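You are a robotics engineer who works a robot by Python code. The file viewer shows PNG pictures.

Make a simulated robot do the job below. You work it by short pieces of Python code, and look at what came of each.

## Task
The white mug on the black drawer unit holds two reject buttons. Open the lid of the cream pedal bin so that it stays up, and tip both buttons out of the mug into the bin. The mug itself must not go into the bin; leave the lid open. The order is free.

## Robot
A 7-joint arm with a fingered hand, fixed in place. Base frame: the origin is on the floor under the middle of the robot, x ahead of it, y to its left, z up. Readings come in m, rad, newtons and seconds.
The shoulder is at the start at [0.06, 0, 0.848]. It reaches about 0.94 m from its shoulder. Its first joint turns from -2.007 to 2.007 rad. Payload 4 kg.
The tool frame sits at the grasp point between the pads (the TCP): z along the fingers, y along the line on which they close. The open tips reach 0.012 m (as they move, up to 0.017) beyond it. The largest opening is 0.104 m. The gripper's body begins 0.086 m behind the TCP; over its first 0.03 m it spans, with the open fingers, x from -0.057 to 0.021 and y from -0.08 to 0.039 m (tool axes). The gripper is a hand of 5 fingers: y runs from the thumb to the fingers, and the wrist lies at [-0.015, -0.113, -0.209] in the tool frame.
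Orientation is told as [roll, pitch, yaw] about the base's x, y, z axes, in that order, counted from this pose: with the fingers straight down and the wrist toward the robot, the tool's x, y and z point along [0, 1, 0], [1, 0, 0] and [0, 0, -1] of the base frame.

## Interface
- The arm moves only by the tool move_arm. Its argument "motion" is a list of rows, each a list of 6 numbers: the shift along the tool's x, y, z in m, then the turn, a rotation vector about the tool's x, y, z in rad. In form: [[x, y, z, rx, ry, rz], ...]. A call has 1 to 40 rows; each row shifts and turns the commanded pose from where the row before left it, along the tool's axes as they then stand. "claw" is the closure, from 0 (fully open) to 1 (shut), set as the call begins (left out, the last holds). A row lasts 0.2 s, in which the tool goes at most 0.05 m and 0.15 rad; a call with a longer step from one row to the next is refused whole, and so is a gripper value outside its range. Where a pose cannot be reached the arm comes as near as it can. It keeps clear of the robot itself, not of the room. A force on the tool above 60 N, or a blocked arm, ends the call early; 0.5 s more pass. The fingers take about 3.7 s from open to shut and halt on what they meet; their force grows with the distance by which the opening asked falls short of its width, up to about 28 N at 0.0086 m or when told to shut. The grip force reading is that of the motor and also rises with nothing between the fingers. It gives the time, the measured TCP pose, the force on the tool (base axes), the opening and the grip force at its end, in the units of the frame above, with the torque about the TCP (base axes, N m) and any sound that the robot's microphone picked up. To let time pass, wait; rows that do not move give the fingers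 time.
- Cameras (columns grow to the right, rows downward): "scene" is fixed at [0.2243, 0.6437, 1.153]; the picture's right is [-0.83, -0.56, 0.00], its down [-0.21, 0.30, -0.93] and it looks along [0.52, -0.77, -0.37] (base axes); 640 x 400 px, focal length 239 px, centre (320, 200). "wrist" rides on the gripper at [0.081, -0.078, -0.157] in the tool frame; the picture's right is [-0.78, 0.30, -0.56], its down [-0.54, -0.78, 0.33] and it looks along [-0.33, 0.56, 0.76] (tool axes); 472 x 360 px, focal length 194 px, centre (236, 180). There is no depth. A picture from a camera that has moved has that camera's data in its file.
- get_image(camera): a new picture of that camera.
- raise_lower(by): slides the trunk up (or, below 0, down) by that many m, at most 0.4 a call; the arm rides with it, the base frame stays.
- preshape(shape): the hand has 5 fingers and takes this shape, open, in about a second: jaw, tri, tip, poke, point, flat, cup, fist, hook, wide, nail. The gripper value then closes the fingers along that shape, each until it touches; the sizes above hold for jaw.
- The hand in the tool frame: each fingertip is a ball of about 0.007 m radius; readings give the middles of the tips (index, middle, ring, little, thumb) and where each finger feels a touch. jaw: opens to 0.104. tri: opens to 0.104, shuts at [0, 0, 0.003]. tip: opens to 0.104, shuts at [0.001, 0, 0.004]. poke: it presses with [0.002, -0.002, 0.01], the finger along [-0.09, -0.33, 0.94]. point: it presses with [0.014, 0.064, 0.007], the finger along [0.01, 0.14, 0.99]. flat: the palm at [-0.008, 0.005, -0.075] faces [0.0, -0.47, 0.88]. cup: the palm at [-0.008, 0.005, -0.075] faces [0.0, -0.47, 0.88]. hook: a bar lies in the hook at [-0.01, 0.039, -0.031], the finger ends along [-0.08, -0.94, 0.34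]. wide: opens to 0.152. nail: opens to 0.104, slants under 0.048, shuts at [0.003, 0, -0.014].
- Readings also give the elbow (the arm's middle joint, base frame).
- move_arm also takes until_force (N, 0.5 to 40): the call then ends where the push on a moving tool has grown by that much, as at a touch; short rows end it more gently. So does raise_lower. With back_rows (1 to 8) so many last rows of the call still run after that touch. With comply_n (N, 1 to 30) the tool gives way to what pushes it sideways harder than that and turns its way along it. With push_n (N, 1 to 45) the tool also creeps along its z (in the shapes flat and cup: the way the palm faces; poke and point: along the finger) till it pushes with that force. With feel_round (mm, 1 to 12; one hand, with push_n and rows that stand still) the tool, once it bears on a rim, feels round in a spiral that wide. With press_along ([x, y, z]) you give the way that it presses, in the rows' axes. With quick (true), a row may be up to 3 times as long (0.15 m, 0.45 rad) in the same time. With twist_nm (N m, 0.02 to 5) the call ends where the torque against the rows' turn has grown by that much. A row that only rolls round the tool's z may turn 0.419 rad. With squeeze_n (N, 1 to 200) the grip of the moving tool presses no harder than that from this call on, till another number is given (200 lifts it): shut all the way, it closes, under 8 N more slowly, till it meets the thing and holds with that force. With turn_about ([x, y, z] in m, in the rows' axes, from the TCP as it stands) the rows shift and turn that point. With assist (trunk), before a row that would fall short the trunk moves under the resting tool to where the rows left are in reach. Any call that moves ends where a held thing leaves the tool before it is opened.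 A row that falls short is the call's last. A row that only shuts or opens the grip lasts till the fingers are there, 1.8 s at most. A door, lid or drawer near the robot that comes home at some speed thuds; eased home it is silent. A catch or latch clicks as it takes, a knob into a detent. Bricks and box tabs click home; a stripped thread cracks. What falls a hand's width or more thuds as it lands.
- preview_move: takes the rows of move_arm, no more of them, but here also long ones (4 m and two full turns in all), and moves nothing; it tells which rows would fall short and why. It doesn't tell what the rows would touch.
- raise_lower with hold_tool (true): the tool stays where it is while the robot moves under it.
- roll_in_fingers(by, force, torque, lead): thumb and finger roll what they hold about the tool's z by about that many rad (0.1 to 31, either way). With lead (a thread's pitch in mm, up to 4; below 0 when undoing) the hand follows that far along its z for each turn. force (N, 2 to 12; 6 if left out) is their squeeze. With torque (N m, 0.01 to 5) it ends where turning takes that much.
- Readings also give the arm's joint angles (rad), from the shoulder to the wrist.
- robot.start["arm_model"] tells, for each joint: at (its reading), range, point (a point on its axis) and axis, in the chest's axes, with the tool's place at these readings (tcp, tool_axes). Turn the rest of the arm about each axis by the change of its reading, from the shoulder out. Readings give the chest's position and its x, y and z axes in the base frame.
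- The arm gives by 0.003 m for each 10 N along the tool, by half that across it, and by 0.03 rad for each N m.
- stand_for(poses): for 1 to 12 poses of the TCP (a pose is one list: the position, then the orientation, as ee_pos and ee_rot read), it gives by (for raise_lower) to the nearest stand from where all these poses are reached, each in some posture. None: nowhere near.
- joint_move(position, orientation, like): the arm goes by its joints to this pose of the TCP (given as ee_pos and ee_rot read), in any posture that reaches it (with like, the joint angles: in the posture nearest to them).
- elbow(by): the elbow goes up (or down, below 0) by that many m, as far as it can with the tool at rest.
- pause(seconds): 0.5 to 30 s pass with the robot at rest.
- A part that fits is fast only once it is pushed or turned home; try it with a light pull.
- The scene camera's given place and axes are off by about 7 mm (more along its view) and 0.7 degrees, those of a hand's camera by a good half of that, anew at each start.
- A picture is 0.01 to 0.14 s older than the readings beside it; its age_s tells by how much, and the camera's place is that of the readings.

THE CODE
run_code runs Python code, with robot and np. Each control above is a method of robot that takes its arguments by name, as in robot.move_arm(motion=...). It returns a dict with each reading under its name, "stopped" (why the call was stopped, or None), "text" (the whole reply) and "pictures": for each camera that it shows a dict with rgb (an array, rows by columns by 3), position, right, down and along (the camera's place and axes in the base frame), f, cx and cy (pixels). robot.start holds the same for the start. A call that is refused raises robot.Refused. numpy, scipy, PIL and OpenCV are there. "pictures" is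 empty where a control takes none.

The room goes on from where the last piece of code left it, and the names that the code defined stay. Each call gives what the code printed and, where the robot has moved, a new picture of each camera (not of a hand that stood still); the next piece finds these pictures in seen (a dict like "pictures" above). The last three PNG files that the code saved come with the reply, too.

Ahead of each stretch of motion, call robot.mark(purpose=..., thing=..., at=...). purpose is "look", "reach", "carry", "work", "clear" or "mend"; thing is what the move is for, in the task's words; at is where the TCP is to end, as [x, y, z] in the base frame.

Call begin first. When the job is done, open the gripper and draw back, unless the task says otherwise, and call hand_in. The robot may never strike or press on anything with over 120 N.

Request:
begin()

```text
The code runs in /workdir/runs/start0.
t: 0.0
ee_pos: [0.4656, -0.1636, 1.2131]
ee_rot: [-0.001, 0.003, 0.0]
force: [0.0, 1.0, -0.3]
ft_torque: [0.02, -0.02, 0.02]
width: 0.1038
finger_force: 0.0
shape: jaw
fingertips: [[0.0056, 0.0571, 0.0024], [-0.0112, 0.0597, 0.0045], [-0.0283, 0.0585, 0.0003], [-0.0429, 0.0579, -0.0191], [0.0, -0.0586, 0.0024]]
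joint angles: [0.482, 0.239, -0.122, 0.6, 0.375, 1.731, -0.422]
elbow: [0.1301, -0.0368, 1.1897]
trunk travel left (down, up): [-0.428, 0.562]
chest position: [0.0014, 0.0005, 0.8474]
chest axes: [[1.0, 0.0004, -0.0009], [-0.0004, 1.0, -0.0001], [0.0009, 0.0001, 1.0]]
at 0 s; pictures: scene, wrist
```

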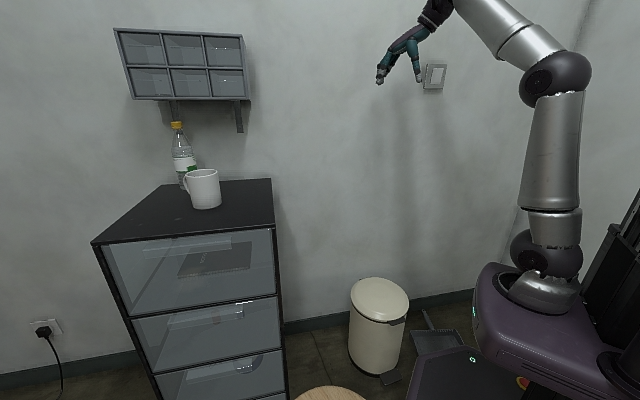

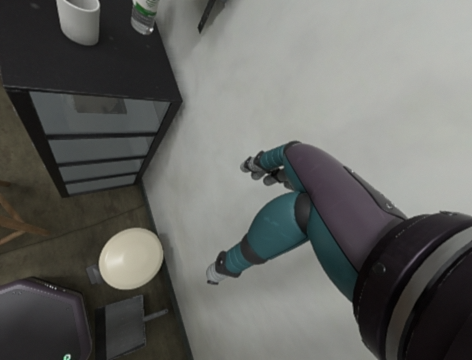

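```python
from PIL import Image
import cv2
S=robot.start
print(S.keys())
print(S['arm_model'])
for k,p in S['pictures'].items():
    print(k,{a:b for a,b in p.items() if a!='rgb'})
def crop(p,box,name,s=5):
    im=Image.fromarray(p['rgb']).crop(box)
    im=im.resize((im.width*s,im.height*s),Image.BICUBIC); im.save(name)
sc0=S['pictures']['scene']; wr0=S['pictures']['wrist']
crop(sc0,(320,260,480,400),'a.png',6)
crop(sc0,(140,105,280,225),'b.png',7)
crop(wr0,(0,0,472,360),'c.png',3)
```

```text
dict_keys(['stopped', 'text', 't', 'ee_pos', 'ee_rot', 'force', 'ft_torque', 'width', 'finger_force', 'shape', 'fingertips', 'joint angles', 'elbow', 'trunk travel left (down, up)', 'chest position', 'chest axes', 'pictures', 'arm_model'])
{'at': [0.48154, 0.23859, -0.12235, 0.60057, 0.37594, 1.73067, -0.42167], 'range': [[-1.95477, 1.95477], [-0.31416, 2.70526], [-2.56563, 2.56563], [0.03491, 2.6529], [-2.86234, 2.86234], [-2.00713, 2.00713], [-3.00197, 3.00197]], 'point': [[0.0593, -0.0001, -0.0998], [0.0592, -0.0001, 0.0002], [0.0811, -0.0116, 0.1022], [0.1322, -0.0385, 0.3403], [0.202, -0.0837, 0.4153], [0.3503, -0.1798, 0.5747], [0.3925, -0.1799, 0.5188]], 'axis': [[0.0009, 0.0001, -1.0], [0.4632, 0.8863, 0.0005], [0.2085, -0.1096, 0.9719], [0.5649, 0.8247, -0.0282], [0.6232, -0.4039, 0.6696], [0.3268, 0.9124, 0.2462], [0.6022, -0.0003, -0.7984]], 'slides': [False, False, False, False, False, False, False], 'tcp': [0.4639, -0.1649, 0.3655], 'tool_axes': [[0.0001, 1.0, -0.0003], [1.0, -0.0001, 0.0005], [0.0005, -0.0003, -1.0]]}
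scene {'position': array([0.2243, 0.6437, 1.153 ]), 'right': array([-0.8288, -0.5595,  0.    ]), 'down': array([-0.2054,  0.3042, -0.9302]), 'along': array([ 0.5205, -0.771 , -0.3671]), 'f': 238.7, 'cx': 320.0, 'cy': 200.0, 'age_s': 0.091}
wrist {'position': array([ 0.3888, -0.0816,  1.369 ]), 'right': array([ 0.2976, -0.775 ,  0.5574]), 'down': array([-0.7757, -0.5366, -0.332 ]), 'along': array([ 0.5565, -0.3335, -0.7609]), 'f': 193.6, 'cx': 236.0, 'cy': 180.0, 'age_s': 0.04}
at 0 s; pictures: a.png, b.png, c.png
```

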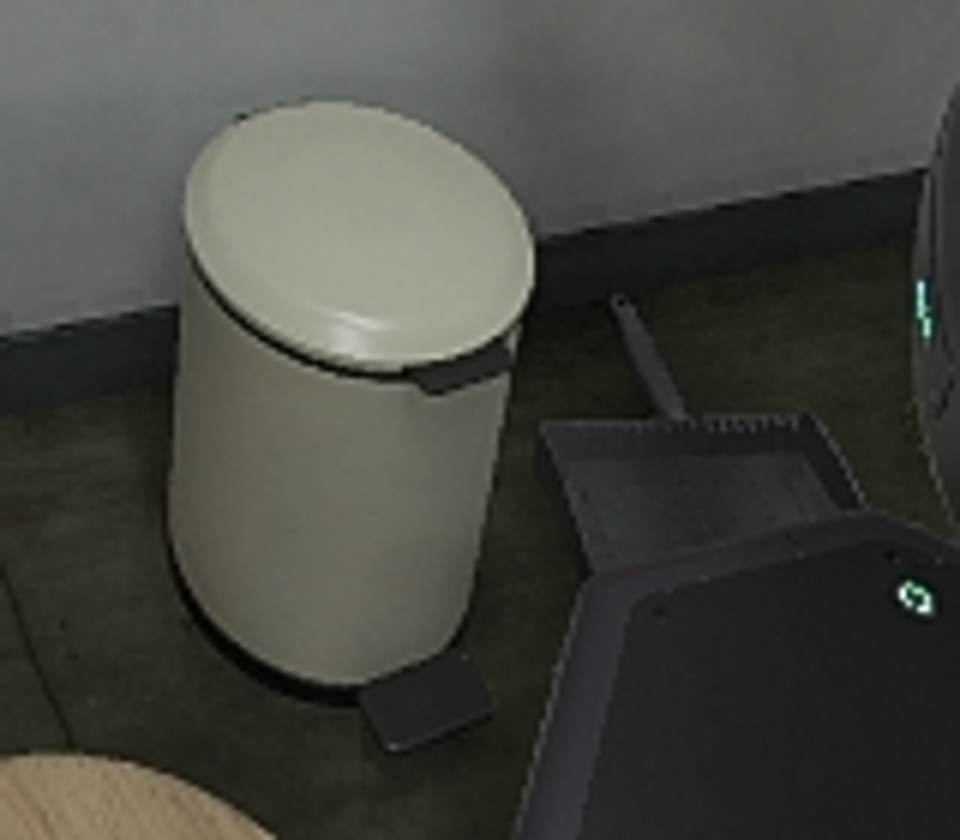

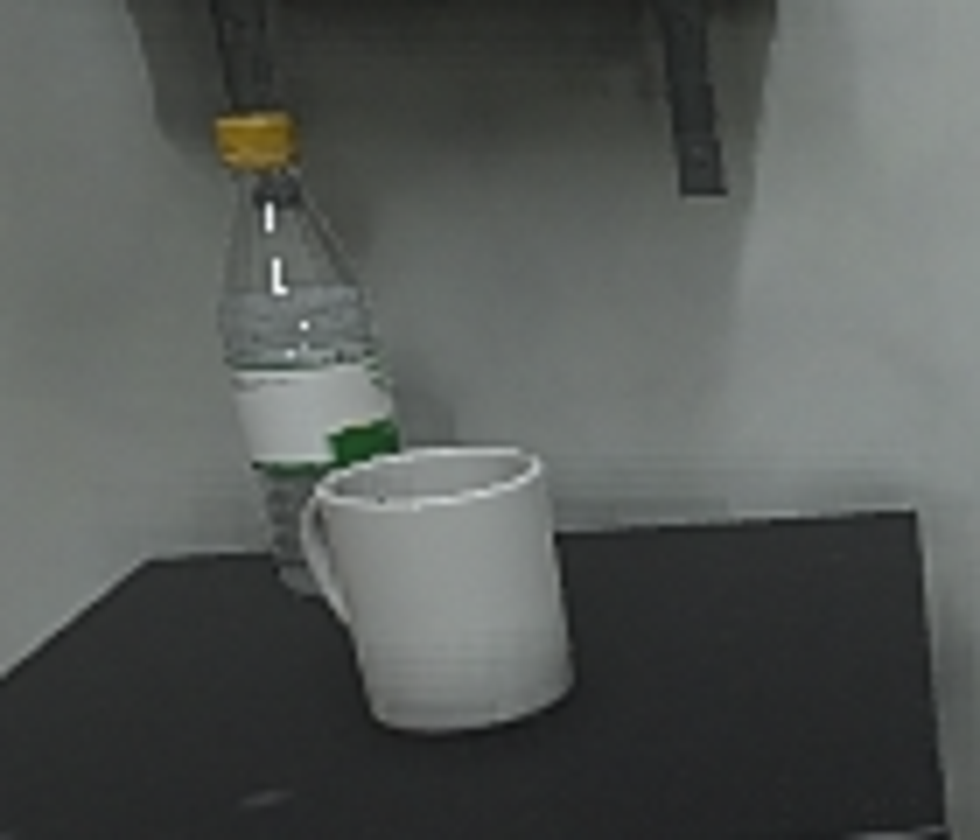

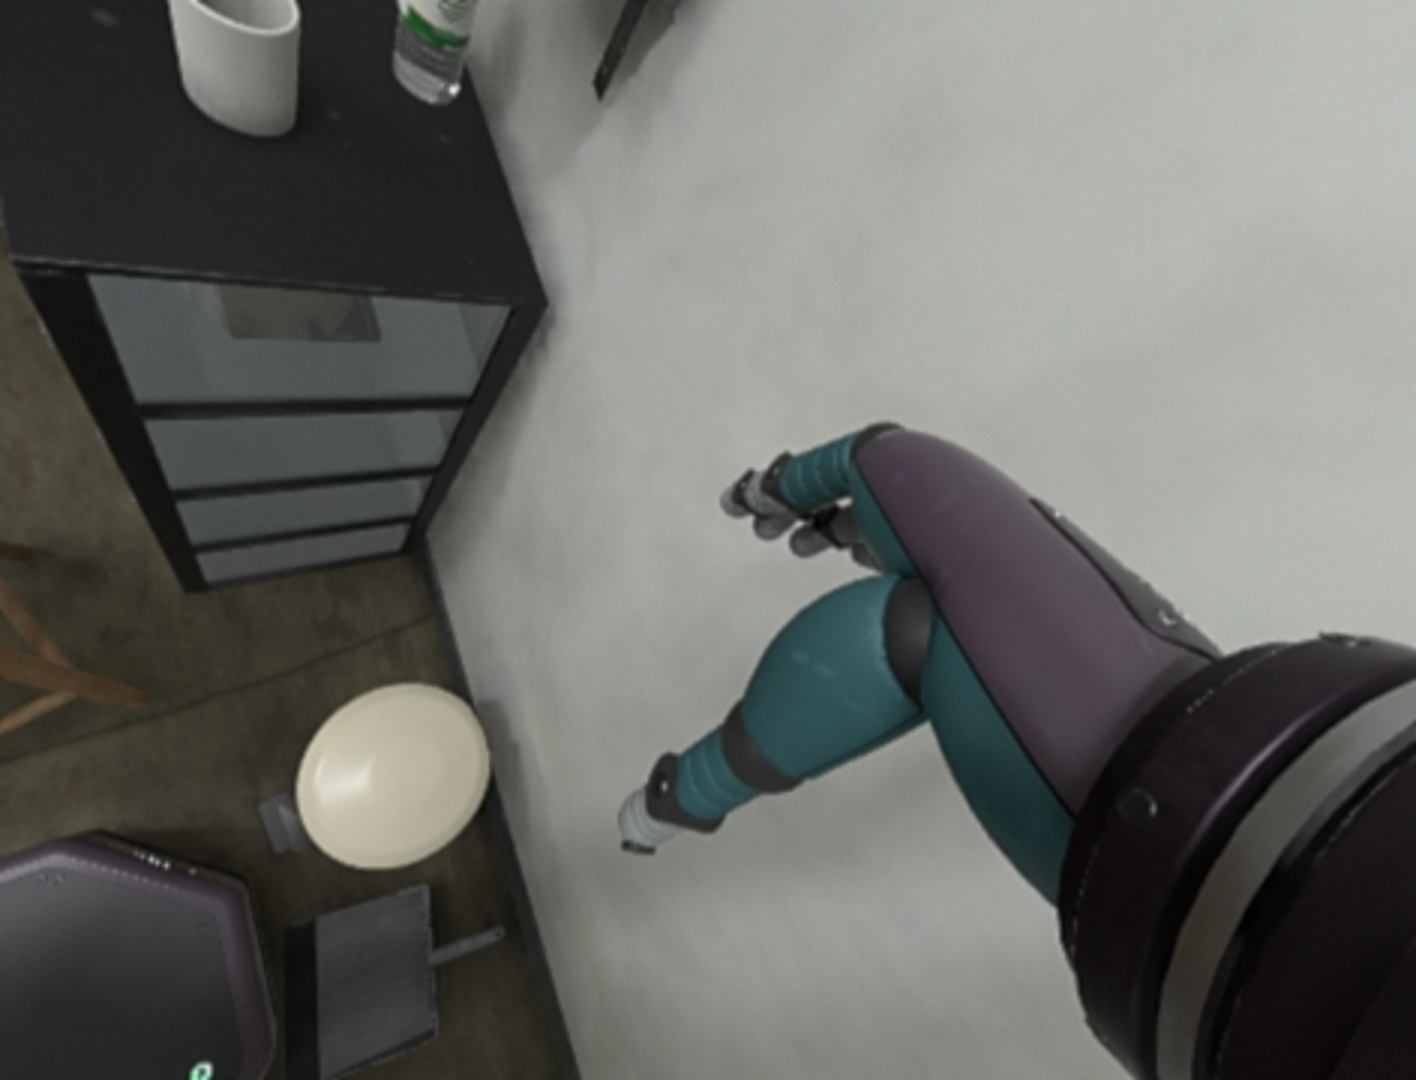

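```python
from scipy.spatial.transform import Rotation as Rot
from scipy.optimize import least_squares
np.set_printoptions(precision=4,suppress=True)
def ray(p,u,v):
    d=np.array(p['along'])+np.array(p['right'])*(u-p['cx'])/p['f']+np.array(p['down'])*(v-p['cy'])/p['f']
    return np.array(p['position']),d/np.linalg.norm(d)
def onz(p,u,v,z):
    o,d=ray(p,u,v); return o+d*(z-o[2])/d[2]
def tri(*obs):
    A=np.zeros((3,3));b=np.zeros(3);rs=[]
    for p,u,v in obs:
        o,d=ray(p,u,v);M=np.eye(3)-np.outer(d,d);A+=M;b+=M@o;rs.append((o,M))
    x=np.linalg.solve(A,b)
    return x,[round(float(np.linalg.norm(M@(x-o))),4) for o,M in rs]
def proj(p,X):
    d=np.atleast_2d(X)-p['position']
    z=d@p['along']
    return np.stack([p['cx']+p['f']*(d@p['right'])/z,p['cy']+p['f']*(d@p['down'])/z],1)
print('unit back corner',tri((sc0,140+916/7,105+513/7),(wr0,547/3,302/3)))
print('unit front corner',tri((sc0,274.5,225),(wr0,12/3,260/3)))
print('lid centre',tri((sc0,320+360/6,260+232/6),(wr0,394/3,776/3)))
print('pedal corner',tri((sc0,320+394/6,260+750/6),(wr0,260/3,803/3)),tri((sc0,320+495/6,260+708/6),(wr0,274/3,853/3)))
print('dustpan handle',tri((sc0,320+620/6,260+298/6),(wr0,500/3,934/3)))
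print('mug bottom',tri((sc0,140+470/7,105+695/7),(wr0,240/3,98/3)))
print('wall floor',onz(wr0,420/3,560/3,0),onz(wr0,555/3,1070/3,0),onz(sc0,290,334,0),onz(sc0,470,299,0))
print('unit floor',onz(wr0,188/3,592/3,0))
crop(wr0,(70,210,180,310),'a.png',9)
crop(sc0,(0,0,640,400),'b.png',2)
```

```text
unit back corner (array([ 0.8993, -0.014 ,  0.8769]), [0.008, 0.008])
unit front corner (array([0.6196, 0.2584, 0.8686]), [0.0045, 0.0045])
lid centre (array([ 0.4615, -0.1929,  0.3538]), [0.0046, 0.0046])
pedal corner (array([ 0.3627, -0.0609,  0.0398]), [0.0021, 0.0021]) (array([ 0.3078, -0.1239,  0.0493]), [0.0007, 0.0007])
dustpan handle (array([ 0.3106, -0.5367,  0.0808]), [0.0048, 0.0048])
mug bottom (array([0.8654, 0.2856, 0.8753]), [0.007, 0.007])
wall floor [ 0.8877 -0.0394  0.    ] [ 0.129  -0.7815  0.    ] [ 0.8847 -0.0434  0.    ] [ 0.0933 -0.8822  0.    ]
unit floor [0.623  0.2499 0.    ]
at 0 s; pictures: a.png, b.png
```

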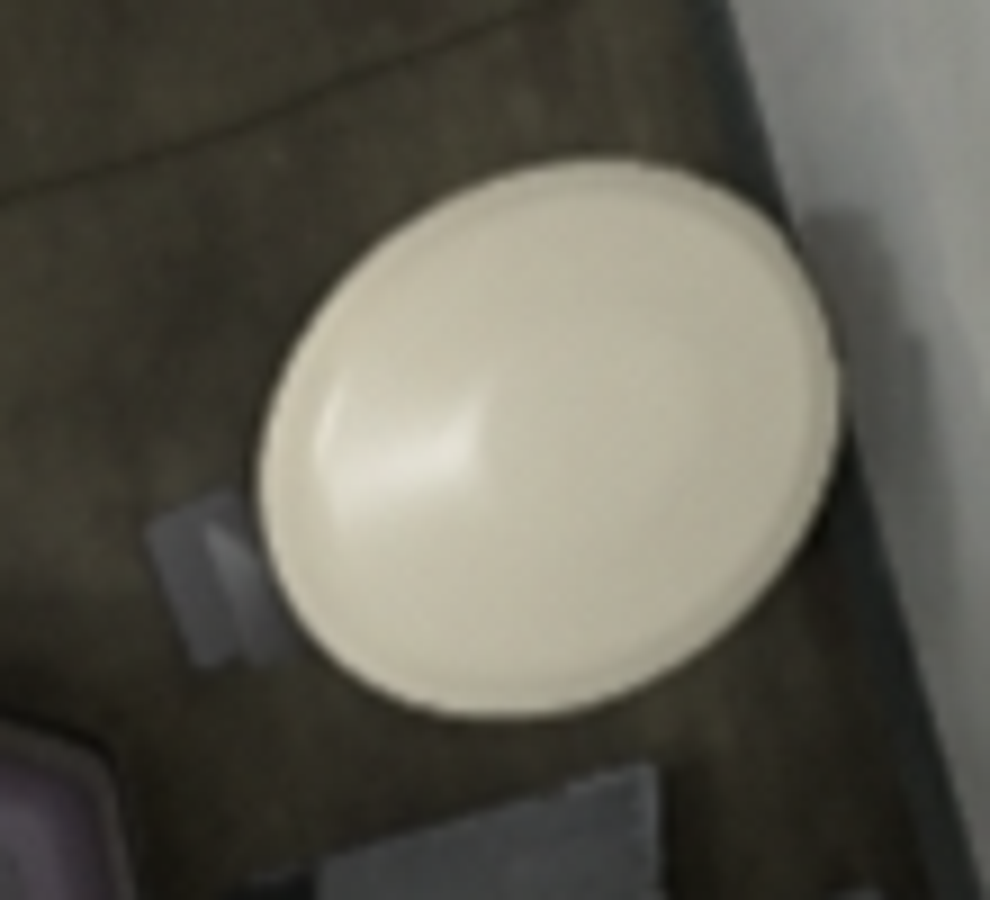

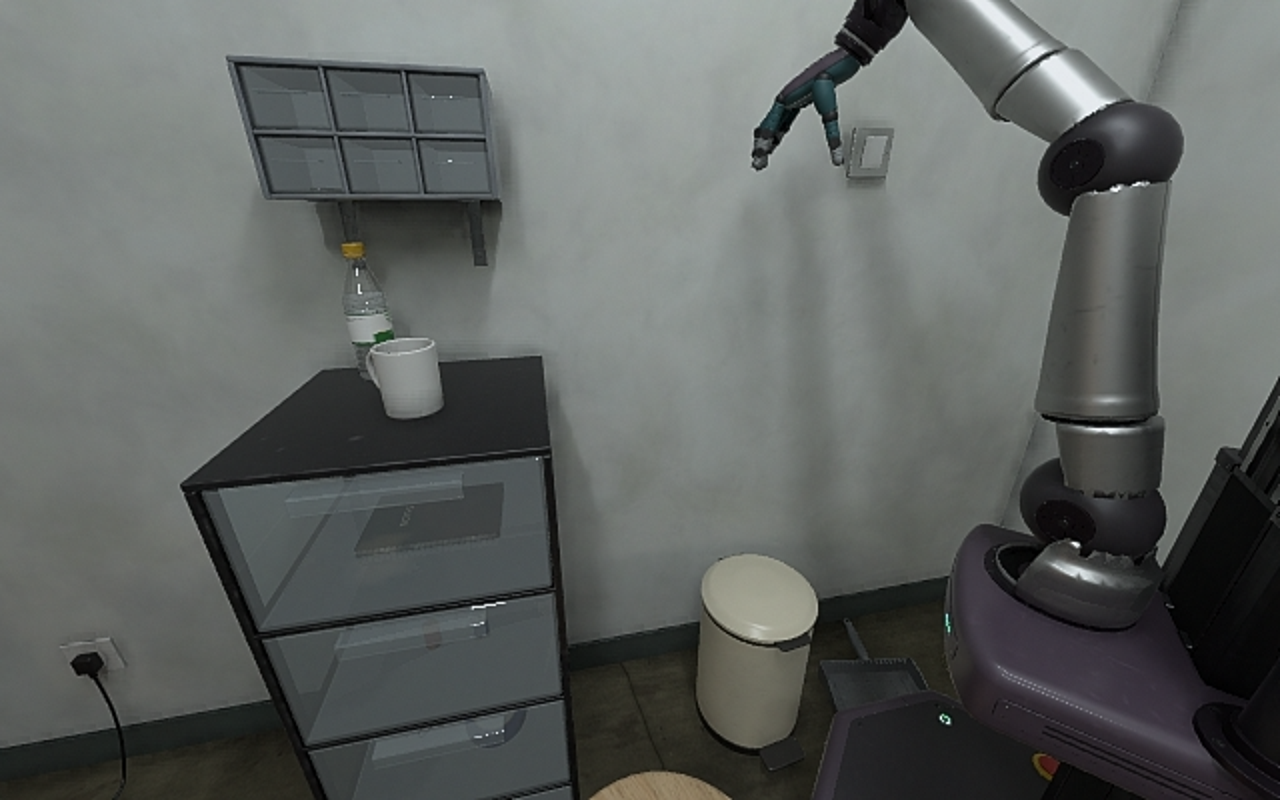

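```python
def fitcircle(obs,x0):
    th=np.linspace(0,2*np.pi,720)
    def res(x):
        C=np.stack([x[0]+x[3]*np.cos(th),x[1]+x[3]*np.sin(th),x[2]+0*th],1)
        r=[]
        for p,pts in obs:
            q=proj(p,C)
            for a in pts: r.append(np.min(np.linalg.norm(q-a,axis=1)))
        return r
    s=least_squares(res,x0,diff_step=1e-3); return s.x,np.round(s.fun,2)
ls=np.array([(186,215),(210,150),(260,113),(330,100),(420,122),(490,175),(534,260),(510,325),(440,358),(370,367),(290,346),(220,291)])/6+(320,260)
lw=np.array([(257,480),(300,330),(420,210),(600,157),(760,205),(838,380),(790,550),(660,675),(500,718),(350,675),(280,585)])/9+(70,210)
print('lid',fitcircle([(sc0,ls),(wr0,lw)],[.46,-.19,.35,.11]))
print('tab corners',tri((sc0,320+432/6,260+394/6),(wr0,70+205/9,210+523/9)),tri((sc0,320+514/6,260+364/6),(wr0,70+255/9,210+668/9)))
for z in (.33,.34,.35):
    print(z,onz(sc0,320+432/6,260+394/6,z),onz(sc0,320+514/6,260+364/6,z),onz(sc0,320+405/6,260+372/6,z),onz(wr0,70+205/9,210+523/9,z),onz(wr0,70+255/9,210+668/9,z))
ms=np.array([(316,490),(350,467),(420,452),(490,449),(540,462),(510,485),(440,503),(360,507)])/7+(140,105)
mw=np.array([(195,3),(225,22),(262,34),(290,30),(299,12)])/3
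print('mug rim',fitcircle([(sc0,ms),(wr0,mw)],[.865,.285,.97,.04]))
ms=np.array([(372,715),(400,728),(440,731),(500,724),(550,705),(573,682)])/7+(140,105)
mw=np.array([(185,90),(210,116),(245,133),(275,135),(294,122)])/3
print('mug base',fitcircle([(sc0,ms),(wr0,mw)],[.865,.285,.87,.04]))
print('bottle',onz(wr0,427/3,75/3,.872), onz(sc0,140+322/7,105+575/7,.872))
print('unit',[onz(sc0,u,v,.872) for u,v in [(91,243),(161,185),(271,178),(274.5,224)]])
for z in (.45,.55,.65): print('stool',z,[onz(sc0,u,v,z) for u,v in [(295,399),(328,385.5),(366,399)]])
print('stool feet',onz(wr0,143/3,700/3,0),onz(wr0,30/3,552/3,0))
print('base corner',tri((sc0,320+590/6,260+575/6),(wr0,95/3,833/3)),tri((sc0,320+865/6,260+510/6),(wr0,243/3,880/3)))
print('bracket bottom',tri((sc0,240,132),(wr0,598/3,96/3)))
```

```text
lid (array([ 0.4696, -0.198 ,  0.3567,  0.1277]), array([0.12, 0.25, 0.62, 1.21, 0.74, 0.63, 0.94, 0.67, 0.67, 0.7 , 1.14,
       0.54, 0.13, 0.19, 0.5 , 0.77, 0.23, 0.74, 0.21, 0.39, 0.53, 0.7 ,
       0.12]))
tab corners (array([ 0.376 , -0.085 ,  0.3522]), [0.0, 0.0]) (array([ 0.3357, -0.1352,  0.3563]), [0.0021, 0.0021])
0.33 [ 0.3803 -0.1051  0.33  ] [ 0.3415 -0.1603  0.33  ] [ 0.4013 -0.1121  0.33  ] [ 0.3757 -0.085   0.33  ] [ 0.3323 -0.137   0.33  ]
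0.34 [ 0.3784 -0.096   0.34  ] [ 0.3401 -0.1506  0.34  ] [ 0.3991 -0.1029  0.34  ] [ 0.3758 -0.085   0.34  ] [ 0.3328 -0.1365  0.34  ]
0.35 [ 0.3765 -0.0869  0.35  ] [ 0.3386 -0.1408  0.35  ] [ 0.397  -0.0937  0.35  ] [ 0.376 -0.085  0.35 ] [ 0.3333 -0.136   0.35  ]
mug rim (array([0.8518, 0.2834, 0.9778, 0.0504]), array([0.92, 0.55, 0.22, 0.42, 2.27, 2.39, 1.07, 0.3 , 0.89, 0.62, 1.56,
       1.03, 1.42]))
mug base (array([0.8614, 0.282 , 0.8795, 0.0435]), array([1.26, 0.58, 1.06, 1.44, 2.3 , 2.66, 0.26, 1.05, 1.67, 1.23, 0.66]))
bottle [1.0605 0.2245 0.872 ] [1.1079 0.2241 0.872 ]
unit [array([0.8963, 0.5494, 0.872 ]), array([1.2125, 0.2637, 0.872 ]), array([ 0.9329, -0.0396,  0.872 ]), array([0.6256, 0.2571, 0.872 ])]
stool 0.45 [array([0.4926, 0.3614, 0.45  ]), array([0.4391, 0.2868, 0.45  ]), array([0.3409, 0.259 , 0.45  ])]
stool 0.55 [array([0.4544, 0.4016, 0.55  ]), array([0.4086, 0.3376, 0.55  ]), array([0.3243, 0.3137, 0.55  ])]
stool 0.65 [array([0.4163, 0.4417, 0.65  ]), array([0.378 , 0.3883, 0.65  ]), array([0.3077, 0.3685, 0.65  ])]
stool feet [0.4411 0.186  0.    ] [ 0.5751  0.459  -0.    ]
base corner (array([0.2769, 0.0487, 0.4259]), [0.0194, 0.0194]) (array([ 0.217 , -0.0993,  0.3973]), [0.0772, 0.0772])
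bracket bottom (array([0.9805, 0.0432, 1.0513]), [0.0131, 0.0131])
at 0 s; pictures: none, as the robot has not moved
```

```python
print('base',tri((sc0,320+590/6,260+575/6),(wr0,243/3,880/3)),tri((sc0,320+865/6,260+510/6),(wr0,275/3,1040/3)))
for z in (.2,.25,.3): print(z,onz(wr0,95/3,833/3,z))
R0=np.array([[0,1,0],[1,0,0],[0,0,-1.]]).T
def toR(rpy): return Rot.from_euler('xyz',rpy).as_matrix()@R0
def torpy(R): return Rot.from_matrix(R@R0.T).as_euler('xyz')
def pose(r): return np.array(r['ee_pos'],float),toR(r['ee_rot'])
def side(head,pitch,roll=0):
    h,p=np.radians([head,pitch])
    z=np.array([np.cos(h)*np.cos(p),np.sin(h)*np.cos(p),-np.sin(p)])
    y=np.array([np.sin(h),-np.cos(h),0]); x=np.cross(y,z)
    return np.stack([x,y,z],1)@Rot.from_rotvec([0,0,np.radians(roll)]).as_matrix()
def rows_from(P0,poses):
    p,R=P0;out=[]
    for q,Q in poses:
        out.append([float(v) for v in np.r_[R.T@(q-p),Rot.from_matrix(R.T@Q).as_rotvec()]]);p,R=q,Q
    return out
def slerp(Ra,Rb,s): return Ra@Rot.from_rotvec(s*Rot.from_matrix(Ra.T@Rb).as_rotvec()).as_matrix()
def ease(n,a=.2):
    t=(np.arange(n)+.5)/n; v=np.minimum(1,np.minimum(t,1-t)/a); s=np.cumsum(v); return s/s[-1]
def bez(pts,s):
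    pts=[np.array(p,float) for p in pts]
    while len(pts)>1: pts=[a*(1-s)+b*s for a,b in zip(pts,pts[1:])]
    return pts[0]
def mx(rows):
    r=np.array(rows);return len(r),np.linalg.norm(r[:,:3],axis=1).max().round(4),np.linalg.norm(r[:,3:],axis=1).max().round(3)
AM=S['arm_model']; q0=np.array(AM['at']); lim=np.array(AM['range'])
def fk(q,chest=np.array([0.0014,0.0005,0.8474])):
    R=np.eye(3);t=np.zeros(3);pts=[]
    for i in range(7):
        a=np.array(AM['axis'][i]);a/=np.linalg.norm(a);c=np.array(AM['point'][i])
        pts.append(R@c+t+chest)
        Ri=Rot.from_rotvec(a*(q[i]-q0[i])).as_matrix()
        t=R@(c-Ri@c)+t;R=R@Ri
    return R@np.array(AM['tcp'])+t+chest,R@np.array(AM['tool_axes']).T,pts
def ik(p,R,qi,dz=0):
    ch=np.array([0.0014,0.0005,0.8474+dz]);mid=lim.mean(1);hw=(lim[:,1]-lim[:,0])/2
    def res(q):
        a,B,_=fk(q,ch)
        return np.r_[(a-p)*10,Rot.from_matrix(B.T@R).as_rotvec()*3,.05*(q-qi),.02*((q-mid)/hw)**3]
    s=least_squares(res,np.clip(qi,lim[:,0]+1e-3,lim[:,1]-1e-3),bounds=(lim[:,0],lim[:,1]))
    return s.x,np.linalg.norm(s.fun[:6]),fk(s.x,ch)[2]
def sim(poses,q,dz=0,every=3):
    for i,(p,R) in enumerate(poses):
        q,e,pts=ik(p,R,q,dz)
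        if i%every==0 or i==len(poses)-1: print(i,p.round(3),'q',q.round(2),'e %.3f'%e,'elb',pts[3].round(2),'wr',pts[5].round(2))
    return q
WR=np.array([-.015,-.113,-.209]); TIP=np.array([.014,.063,0.0])
fdir=np.array([-.79,.613,0]);fdir/=np.linalg.norm(fdir); up=np.array([0,0,1.])
tab=np.array([.355,-.110,.352])
for roll in (0,20,40):
    RL=side(-42,22,roll); print(roll,RL@(WR-TIP)+tab, RL@np.array([.01,.14,.99]))
RL=side(-42,20,20)
pre=tab+fdir*.045+up*.02-RL@TIP
P0=pose(S)
poses=[(bez([P0[0],[.50,-.08,.85],[.42,0,.55],pre],s),slerp(P0[1],RL,s)) for s in ease(28)]
rows=rows_from(P0,poses);print(mx(rows))
q=sim(poses,q0)
print(robot.preview_move(motion=rows)['text'])
print(robot.stand_for(poses=[list(pre)+list(torpy(RL))])['text'])
```

```text
base (array([ 0.2729, -0.1046,  0.2428]), [0.0068, 0.0068]) (array([ 0.1283, -0.249 ,  0.2504]), [0.0056, 0.0056])
0.2 [0.274  0.0832 0.2   ]
0.25 [0.2789 0.0761 0.25  ]
0.3 [0.2838 0.0691 0.3   ]
0 [0.3207 0.1577 0.4034] [ 0.5912 -0.7207 -0.3616]
20 [0.3375 0.1417 0.4608] [ 0.5811 -0.7049 -0.4065]
40 [0.339  0.1109 0.5146] [ 0.5832 -0.678  -0.4472]
(28, np.float64(0.0468), np.float64(0.122))
0 [ 0.466 -0.163  1.209] q [ 0.47  0.22 -0.12  0.64  0.36  1.71 -0.42] e 0.000 elb [ 0.13 -0.03  1.19] wr [ 0.35 -0.18  1.42]
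3 [ 0.471 -0.148  1.145] q [ 0.42  0.   -0.09  1.14  0.3   1.33 -0.32] e 0.001 elb [ 0.06 -0.    1.2 ] wr [ 0.34 -0.16  1.34]
6 [ 0.474 -0.118  1.016] q [ 0.43 -0.22  0.02  1.79  0.23  0.72 -0.02] e 0.001 elb [-0.01  0.03  1.19] wr [ 0.31 -0.11  1.19]
9 [ 0.468 -0.088  0.885] q [ 0.84 -0.29  0.54  2.28  0.14  0.11  0.51] e 0.003 elb [-0.01  0.08  1.18] wr [ 0.28 -0.04  1.03]
12 [ 0.455 -0.062  0.763] q [ 1.94 -0.31  1.97  2.53  0.8  -0.56  0.56] e 0.007 elb [0.1  0.1  1.18] wr [0.27 0.02 0.88]
15 [ 0.436 -0.043  0.651] q [ 1.95 -0.31  2.32  2.59  1.4  -0.72  0.59] e 0.956 elb [0.1  0.1  1.18] wr [0.23 0.07 0.86]
18 [ 0.413 -0.031  0.55 ] q [ 1.95 -0.31  2.49  2.61  1.78 -0.74  0.76] e 1.863 elb [0.1  0.1  1.18] wr [0.22 0.1  0.85]
21 [ 0.389 -0.028  0.461] q [ 1.95 -0.31  2.56  2.62  2.07 -0.7   0.95] e 2.642 elb [0.1  0.1  1.18] wr [0.21 0.11 0.85]
24 [ 0.37  -0.033  0.399] q [ 1.95 -0.31  2.56  2.64  2.27 -0.64  1.11] e 3.157 elb [0.1  0.1  1.18] wr [0.2  0.1  0.85]
27 [ 0.364 -0.037  0.38 ] q [ 1.95 -0.31  2.56  2.64  2.33 -0.61  1.16] e 3.306 elb [0.1  0.1  1.18] wr [0.2  0.1  0.85]
would fall short: row 17, 18, 19, 20, 21, 22, 23, 24, 25, 26, 27 (row 17: the arm would meet the robot's body; short by 0.024 m and 0.087 rad; another posture of the arm reaches the last pose; with assist the robot looks for a place from which the rows are in reach)
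fingertips at the last pose, as now bent (base frame): [[0.326, -0.078, 0.365], [0.326, -0.072, 0.349], [0.323, -0.061, 0.336], [0.311, -0.041, 0.329], [0.409, -0.002, 0.398]]
by: 0.0
at 0 s; pictures: scene, wrist
```

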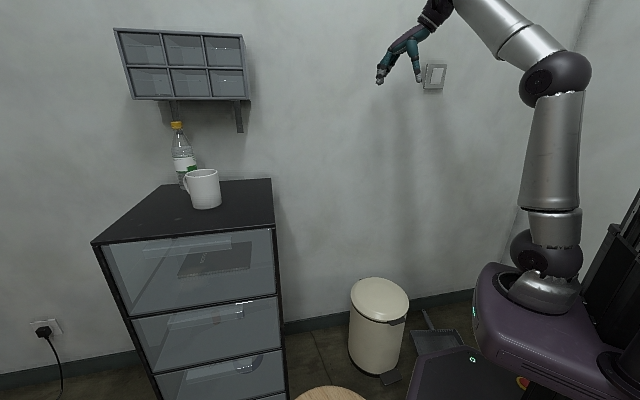

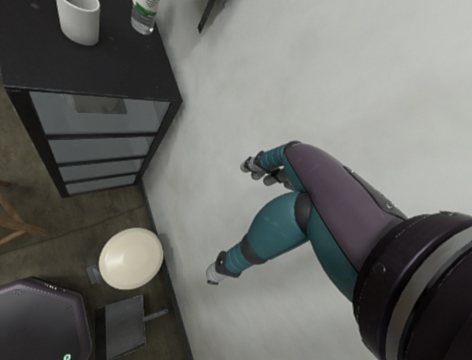

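```python
o,d=ray(sc0,474,312);print('chest front',o+d*(-o[1]/d[1]))
nw=np.array([-.712,.702,0]);wd=lambda p:(p-np.array([.888,-.04,0]))@nw
RL=side(-38,18,40);print(RL@np.array([.01,.14,.99]))
pre=tab+fdir*.035+up*.015-RL@TIP
w0=P0[0]+P0[1]@WR;w1=pre+RL@WR
poses=[]
for s in ease(28):
    R=slerp(P0[1],RL,s); w=bez([w0,[.44,-.03,1.05],[.50,.12,.68],w1],s); poses.append((w-R@WR,R))
rows=rows_from(P0,poses);print(mx(rows),'wall',min(wd(p+R@TIP) for p,R in poses))
q=sim(poses,q0)
print(robot.preview_move(motion=rows)['text'])
hinge=np.array([.467,-.196,.352])-fdir*.128
arc=[(hinge+.258*(fdir*np.cos(a)+up*np.sin(a))-RL@TIP,RL) for a in np.radians(np.linspace(-3,96,11))]
sim(arc,q,every=2)
print(robot.preview_move(motion=rows_from(P0,poses+arc))['text'])
```

```text
chest front [0.1523 0.     0.6301]
[ 0.6519 -0.6536 -0.3842]
(28, np.float64(0.0476), np.float64(0.133)) wall 0.11800493823796092
0 [ 0.468 -0.162  1.209] q [ 0.47  0.23 -0.12  0.63  0.36  1.71 -0.41] e 0.000 elb [ 0.13 -0.04  1.19] wr [ 0.35 -0.18  1.42]
3 [ 0.5   -0.137  1.153] q [ 0.38  0.09 -0.09  1.03  0.28  1.36 -0.24] e 0.001 elb [ 0.09 -0.01  1.2 ] wr [ 0.37 -0.15  1.35]
6 [ 0.558 -0.097  1.038] q [ 0.28  0.   -0.    1.52  0.11  0.77  0.23] e 0.001 elb [0.06 0.   1.2 ] wr [ 0.4  -0.1   1.21]
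9 [ 0.603 -0.069  0.921] q [ 0.03  0.1  -0.09  1.84 -0.62  0.31  1.37] e 0.005 elb [ 0.1 -0.   1.2] wr [ 0.42 -0.04  1.07]
12 [ 0.622 -0.054  0.807] q [ 0.39  0.38  0.49  1.98 -1.88  0.64  3.  ] e 0.021 elb [ 0.18 -0.05  1.17] wr [0.43 0.01 0.94]
15 [ 0.61  -0.049  0.697] q [ 0.84  1.55  1.43  2.01 -2.64  1.78  3.  ] e 0.001 elb [ 0.29 -0.26  0.86] wr [0.43 0.06 0.81]
18 [ 0.565 -0.048  0.591] q [ 0.86  1.98  1.57  1.97 -2.86  2.    3.  ] e 0.718 elb [ 0.27 -0.24  0.71] wr [0.43 0.06 0.76]
21 [ 0.487 -0.049  0.492] q [ 1.16  2.28  1.59  2.06 -2.86  1.95  3.  ] e 1.742 elb [ 0.17 -0.24  0.62] wr [ 0.4  -0.01  0.73]
24 [ 0.402 -0.049  0.418] q [ 1.95  2.51  1.18  2.21 -2.86  1.65  3.  ] e 2.330 elb [-0.02 -0.19  0.56] wr [ 0.3  -0.09  0.67]
27 [ 0.37  -0.049  0.395] q [ 1.95  2.57  1.21  2.17 -2.86  1.72  3.  ] e 2.487 elb [-0.01 -0.18  0.55] wr [ 0.31 -0.1   0.66]
every row is in reach
fingertips at the last pose, as now bent (base frame): [[0.336, -0.083, 0.363], [0.34, -0.073, 0.349], [0.34, -0.06, 0.338], [0.33, -0.038, 0.334], [0.41, -0.022, 0.43]]
0 [ 0.407 -0.077  0.367] q [ 1.95  2.57  1.2   2.01 -2.86  1.52  3.  ] e 2.383 elb [-0.01 -0.17  0.55] wr [ 0.33 -0.12  0.62]
2 [ 0.415 -0.084  0.455] q [ 1.95  2.55  1.31  2.25 -2.86  1.72  3.  ] e 2.177 elb [-0.01 -0.18  0.56] wr [ 0.3  -0.11  0.7 ]
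4 [ 0.447 -0.108  0.534] q [ 1.57  2.5   1.7   2.28 -2.86  1.97  3.  ] e 1.901 elb [ 0.06 -0.21  0.57] wr [ 0.32 -0.1   0.77]
6 [ 0.498 -0.147  0.595] q [ 1.3   2.36  1.93  2.15 -2.86  2.01  3.  ] e 1.611 elb [ 0.13 -0.24  0.6 ] wr [ 0.37 -0.11  0.81]
8 [ 0.562 -0.197  0.631] q [ 1.09  2.2   2.07  1.89 -2.86  2.01  3.  ] e 1.352 elb [ 0.19 -0.25  0.64] wr [ 0.45 -0.12  0.84]
10 [ 0.632 -0.252  0.637] q [ 0.97  2.08  2.11  1.57 -2.86  1.85  3.  ] e 1.168 elb [ 0.23 -0.25  0.68] wr [ 0.53 -0.15  0.83]
every row is in reach
fingertips at the last pose, as now bent (base frame): [[0.598, -0.286, 0.605], [0.601, -0.276, 0.591], [0.602, -0.262, 0.58], [0.592, -0.24, 0.576], [0.671, -0.225, 0.672]]
at 0 s; pictures: scene, wrist
```

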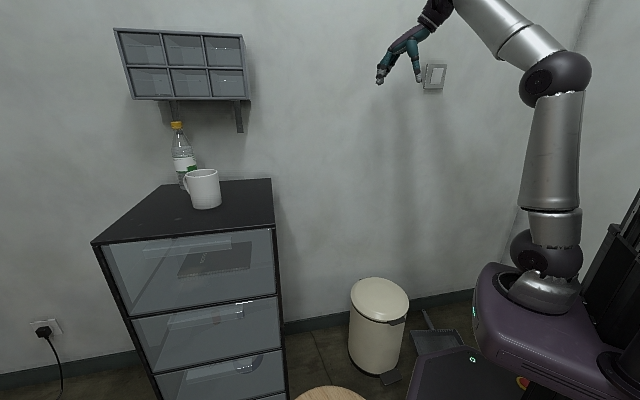

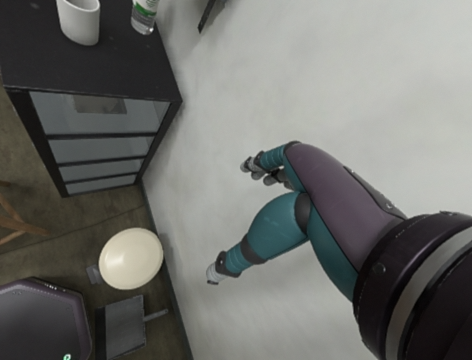

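```python
q1,e,pts=ik(pre,RL,np.array([-.3,1.3,0,1.8,1.0,-1.3,0.]));print(q1,e,pts[3],pts[5])
q1,e,pts=ik(pre,RL,q1);print(q1,e,pts[3],pts[5])
poses=[]
for s in ease(28):
    q=q0*(1-s)+q1*s+4*s*(1-s)*np.array([0,-.5,0,.72,0,0,0])
    p,R,pts=fk(q); 
    poses.append((p,R))
poses[-1]=(pre,RL)
rows=rows_from(P0,poses);print(mx(rows),'wall',min(wd(p+R@TIP) for p,R in poses))
q=sim(poses,q0)
print(robot.preview_move(motion=rows_from(P0,poses+arc))['text'])
sim(arc,q,every=2)
```

```text
[ 0.0281  1.6738  0.4411  1.8441  1.2122 -1.4499  2.1807] 0.0027318542927502287 [ 0.4086 -0.0094  0.8119] [0.2877 0.1379 0.5184]
[ 0.0187  1.6698  0.4342  1.8445  1.219  -1.4407  2.1856] 6.339748140041658e-05 [ 0.4088 -0.0062  0.8133] [0.2875 0.1379 0.5183]
(28, np.float64(0.052), np.float64(0.171)) wall 0.13989148984481362
0 [ 0.468 -0.163  1.21 ] q [ 0.48  0.24 -0.12  0.62  0.38  1.72 -0.41] e 0.000 elb [ 0.13 -0.04  1.19] wr [ 0.35 -0.18  1.42]
3 [ 0.51 -0.14  1.16] q [ 0.45  0.21 -0.1   0.85  0.43  1.53 -0.26] e 0.000 elb [ 0.13 -0.03  1.19] wr [ 0.39 -0.19  1.36]
6 [ 0.576 -0.081  1.044] q [ 0.36  0.2  -0.06  1.27  0.55  1.14  0.06] e 0.000 elb [ 0.13 -0.02  1.19] wr [ 0.44 -0.17  1.22]
9 [ 0.612 -0.026  0.912] q [ 0.25  0.26 -0.04  1.63  0.69  0.72  0.39] e 0.000 elb [ 0.15 -0.02  1.19] wr [ 0.47 -0.12  1.08]
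12 [0.615 0.003 0.781] q [ 0.15  0.39 -0.02  1.88  0.9   0.32  0.66] e 0.000 elb [ 0.19 -0.02  1.17] wr [ 0.46 -0.06  0.95]
15 [0.589 0.003 0.66 ] q [ 0.29  0.61  0.3   2.03  1.03 -0.18  0.93] e 0.002 elb [ 0.25 -0.06  1.13] wr [ 0.43 -0.01  0.84]
18 [ 0.542 -0.014  0.556] q [ 0.25  0.9   0.4   2.08  1.   -0.63  1.38] e 0.001 elb [ 0.33 -0.07  1.07] wr [0.4  0.04 0.74]
21 [ 0.476 -0.034  0.469] q [ 0.11  1.23  0.38  2.02  1.09 -1.01  1.8 ] e 0.000 elb [ 0.39 -0.04  0.97] wr [0.36 0.08 0.64]
24 [ 0.401 -0.046  0.411] q [-0.03  1.52  0.36  1.9   1.23 -1.26  2.12] e 0.000 elb [0.41 0.01 0.86] wr [0.31 0.13 0.55]
27 [ 0.37  -0.049  0.395] q [-0.09  1.62  0.35  1.84  1.3  -1.33  2.22] e 0.000 elb [0.41 0.03 0.83] wr [0.29 0.14 0.52]
every row is in reach
fingertips at the last pose, as now bent (base frame): [[0.598, -0.286, 0.605], [0.601, -0.276, 0.591], [0.602, -0.262, 0.58], [0.592, -0.24, 0.576], [0.671, -0.225, 0.672]]
0 [ 0.407 -0.077  0.367] q [-0.05  1.66  0.29  1.72  1.26 -1.25  2.13] e 0.000 elb [0.41 0.02 0.82] wr [0.32 0.11 0.49]
2 [ 0.415 -0.084  0.455] q [-0.    1.41  0.32  1.94  1.32 -1.26  2.09] e 0.000 elb [0.41 0.   0.9 ] wr [0.33 0.1  0.58]
4 [ 0.447 -0.108  0.534] q [ 0.08  1.15  0.33  2.04  1.38 -1.21  1.92] e 0.000 elb [ 0.38 -0.02  0.99] wr [0.36 0.08 0.66]
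6 [ 0.498 -0.147  0.595] q [ 0.18  0.96  0.33  1.99  1.43 -1.13  1.66] e 0.000 elb [ 0.34 -0.05  1.05] wr [0.42 0.04 0.72]
8 [ 0.562 -0.197  0.631] q [ 0.27  0.91  0.31  1.82  1.48 -1.05  1.39] e 0.000 elb [ 0.33 -0.07  1.06] wr [ 0.48 -0.01  0.75]
10 [ 0.632 -0.252  0.637] q [ 0.34  1.    0.29  1.55  1.52 -0.99  1.15] e 0.000 elb [ 0.34 -0.1   1.04] wr [ 0.55 -0.06  0.76]
at 0 s; pictures: scene, wrist
```

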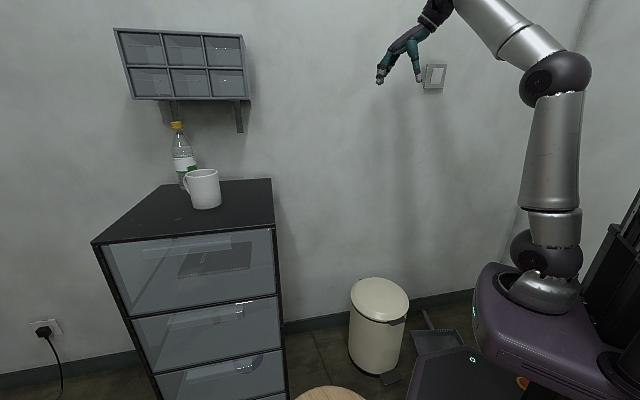

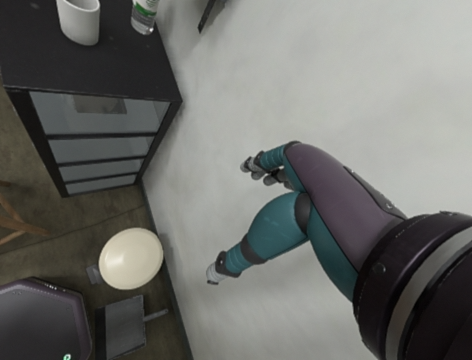

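```python
def resample(fn,v=.046,w=.14,a=.15,N=300):
    ss=np.linspace(0,1,N);P=[fn(s) for s in ss]
    d=[max(np.linalg.norm(B[0]-A[0])/v,np.linalg.norm(Rot.from_matrix(A[1].T@B[1]).as_rotvec())/w) for A,B in zip(P,P[1:])]
    c=np.r_[0,np.cumsum(d)];n=max(2,int(np.ceil(c[-1]/(1-a))))
    return [fn(np.interp(e*c[-1],c,ss)) for e in ease(n,a)]
def show(r):
    print(r['text'])
def jpath(Pa,qa,Pb,qb,bulge=np.zeros(7),ch=np.array([0.0014,0.0005,0.8474])):
    A=fk(qa,ch);B=fk(qb,ch)
    ra=Rot.from_matrix(A[1].T@Pa[1]).as_rotvec();rb=Rot.from_matrix(B[1].T@Pb[1]).as_rotvec()
    def fn(s):
        p,R,_=fk(qa*(1-s)+qb*s+4*s*(1-s)*np.array(bulge),ch)
        return p+(Pa[0]-A[0])*(1-s)+(Pb[0]-B[0])*s,R@Rot.from_rotvec(ra*(1-s)+rb*s).as_matrix()
    return fn
robot.mark(purpose="reach",thing="lid of the cream pedal bin",at=[float(v) for v in pre])
r=robot.preshape(shape="point");show(r)
P=pose(r)
poses=resample(jpath(P,np.array(r['joint angles']),(pre,RL),q1,[0,-.5,0,.72,0,0,0]))
rows=rows_from(P,poses);print(mx(rows))
t=robot.preview_move(motion=rows)['text'];print(t)
if 'every row is in reach' in t:
    r=robot.move_arm(motion=rows);show(r)
```

```text
t: 1.6
ee_pos: [0.4653, -0.164, 1.2131]
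ee_rot: [-0.001, 0.003, 0.0]
force: [0.5, -0.5, 0.9]
ft_torque: [0.01, 0.02, 0.03]
width: 0.0
finger_force: 0.0
shape: point
fingertips: [[0.0144, 0.0623, 0.0014], [-0.0103, -0.0079, -0.0525], [-0.0247, -0.0111, -0.0558], [-0.0377, -0.0109, -0.062], [0.0197, 0.0328, -0.0274]]
joint angles: [0.482, 0.239, -0.122, 0.599, 0.375, 1.733, -0.422]
elbow: [0.1355, -0.0364, 1.186]
trunk travel left (down, up): [-0.428, 0.562]
chest position: [0.0014, 0.0005, 0.8474]
chest axes: [[1.0, 0.0, -0.0009], [0.0, 1.0, -0.0001], [0.0009, 0.0001, 1.0]]
(30, np.float64(0.0432), np.float64(0.135))
every row is in reach
fingertips at the last pose, as now bent (base frame): [[0.331, -0.089, 0.366], [0.34, -0.008, 0.408], [0.341, 0.006, 0.401], [0.34, 0.017, 0.393], [0.327, -0.061, 0.396]]
t: 8.1
ee_pos: [0.371, -0.0499, 0.3936]
ee_rot: [1.172, 0.658, -2.486]
force: [0.2, 0.1, -0.1]
ft_torque: [-0.02, -0.03, -0.04]
width: 0.0
finger_force: 0.0
shape: point
fingertips: [[0.0136, 0.0584, 0.0026], [-0.01, -0.0065, -0.0575], [-0.0252, -0.0099, -0.0634], [-0.0369, -0.01, -0.0669], [0.0179, 0.0309, -0.0273]]
joint angles: [0.014, 1.669, 0.429, 1.838, 1.22, -1.435, 2.187]
elbow: [0.4083, -0.0032, 0.8124]
joints allow a turn about the tool's z of: [1.571, -1.396]
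trunk travel left (down, up): [-0.428, 0.562]
chest position: [0.001, 0.0003, 0.8472]
chest axes: [[1.0, 0.0, -0.0015], [0.0, 1.0, -0.0008], [0.0015, 0.0008, 1.0]]
at 8 s; pictures: scene, wrist
```

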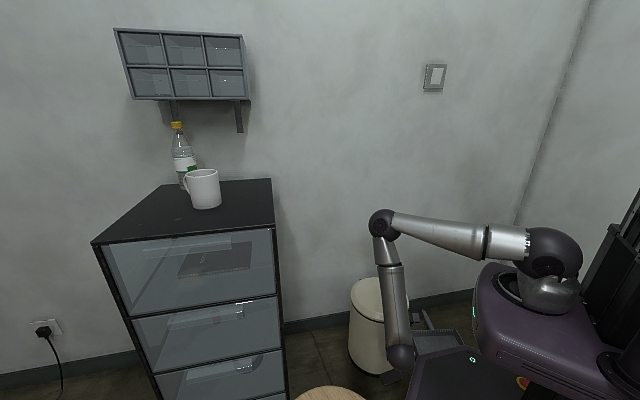

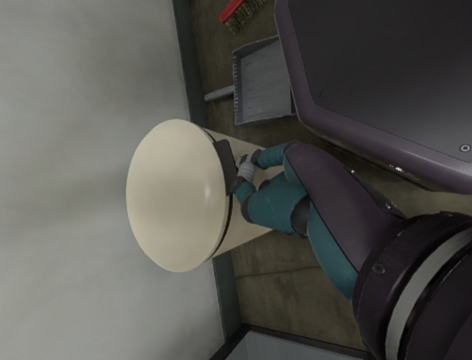

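```python
wr1=seen['wrist'];sc1=seen['scene']
def over(p,box,name,s,pts,gain=1.0):
    im=Image.fromarray(np.clip(255*(p['rgb']/255.)**(1/gain),0,255).astype(np.uint8)).crop(box);im=np.array(im.resize((im.width*s,im.height*s),Image.BICUBIC))
    for X,c in pts:
        for u,v in proj(p,X):
            if abs(u)<3000 and abs(v)<3000: cv2.circle(im,(int((u-box[0])*s),int((v-box[1])*s)),2,c,-1)
    Image.fromarray(im).save(name)
def circ(c,rad,n=40):
    th=np.linspace(0,2*np.pi,n,endpoint=False);return np.array(c)+rad*np.stack([np.cos(th),np.sin(th),0*th],1)
def tips(r):
    p,R=pose(r);return p+np.array(r['fingertips'])@R.T
print(tips(r),wr1['position'])
over(wr1,(190,115,290,215),'a.png',9,[(tips(r),(255,0,0)),(np.array([[.376,-.085,.352],[.3357,-.1352,.356]]),(0,255,0))],1.6)
over(wr1,(110,105,290,285),'b.png',5,[(circ([.4696,-.198,.3567],.1277),(255,0,0))],1.3)
```

```text
[[ 0.3335 -0.0885  0.367 ]
 [ 0.3341 -0.0066  0.4079]
 [ 0.3349  0.0084  0.4008]
 [ 0.3348  0.0181  0.3934]
 [ 0.3274 -0.0605  0.3961]] [0.2854 0.0276 0.5491]
at 8 s; pictures: a.png, b.png
```

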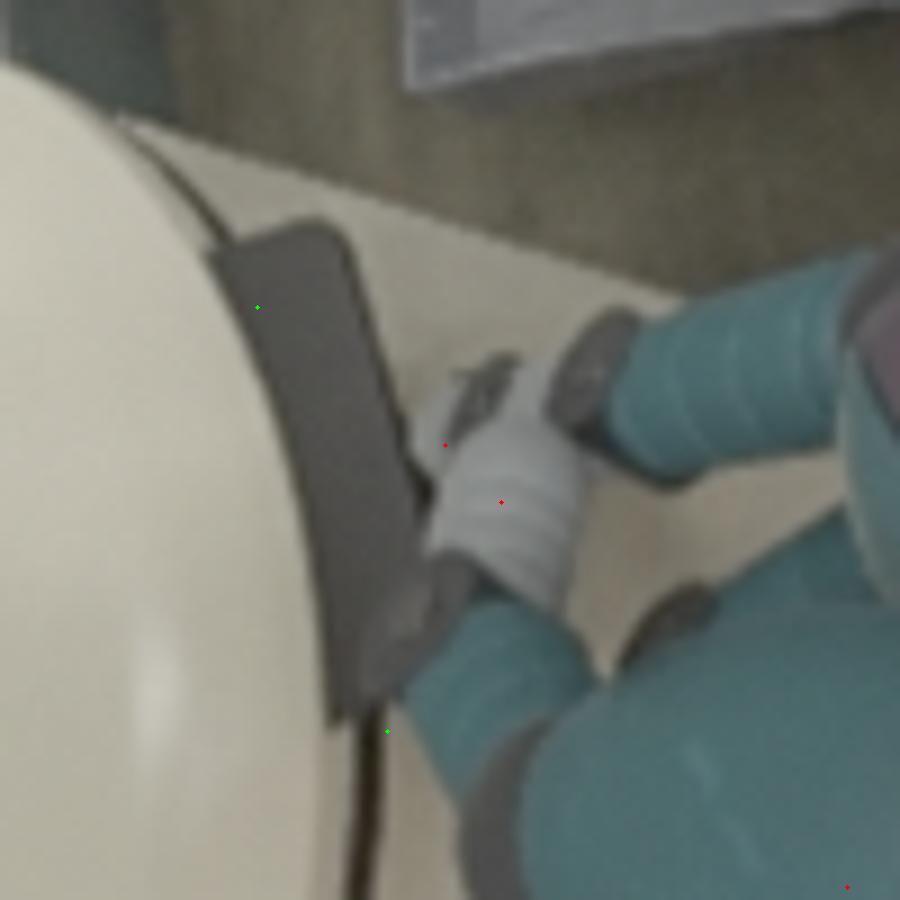

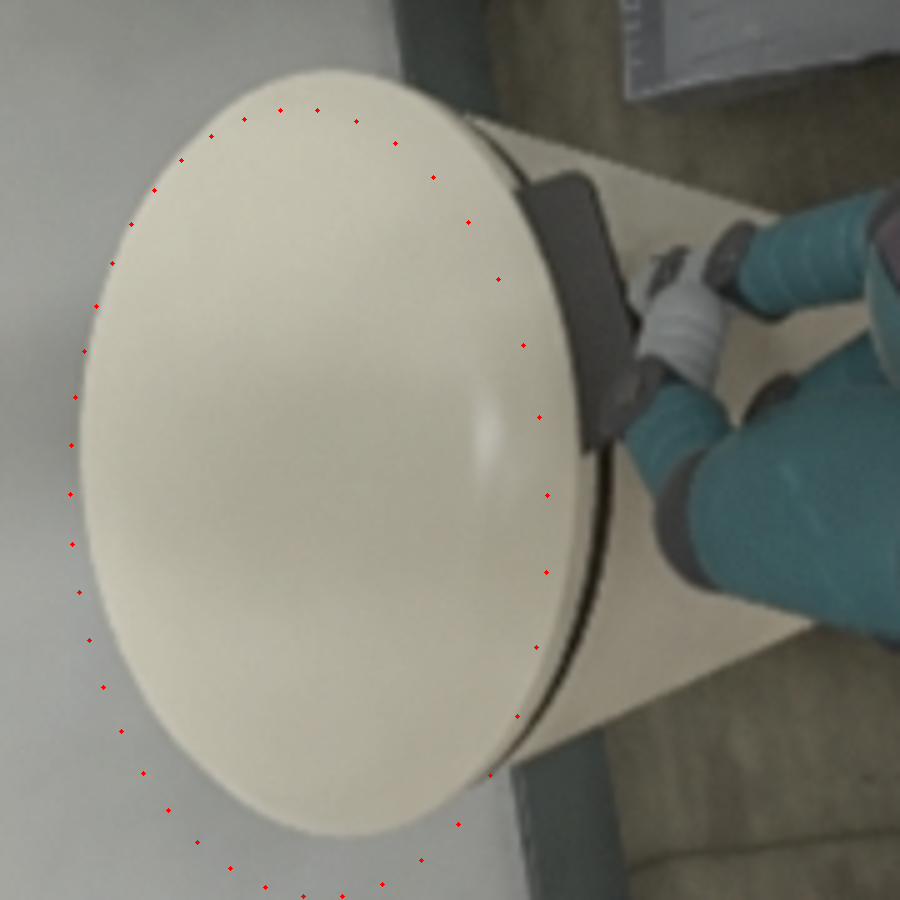

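```python
over(sc0,(365,20,455,100),'a.png',10,[(tips(S),(255,0,0))],1.4)
over(wr0,(195,135,305,300),'b.png',6,[(tips(S),(255,0,0))],1.2)
over(wr1,(172,0,472,360),'c.png',3,[],1.6)
```

```text
at 8 s; pictures: a.png, b.png, c.png
```

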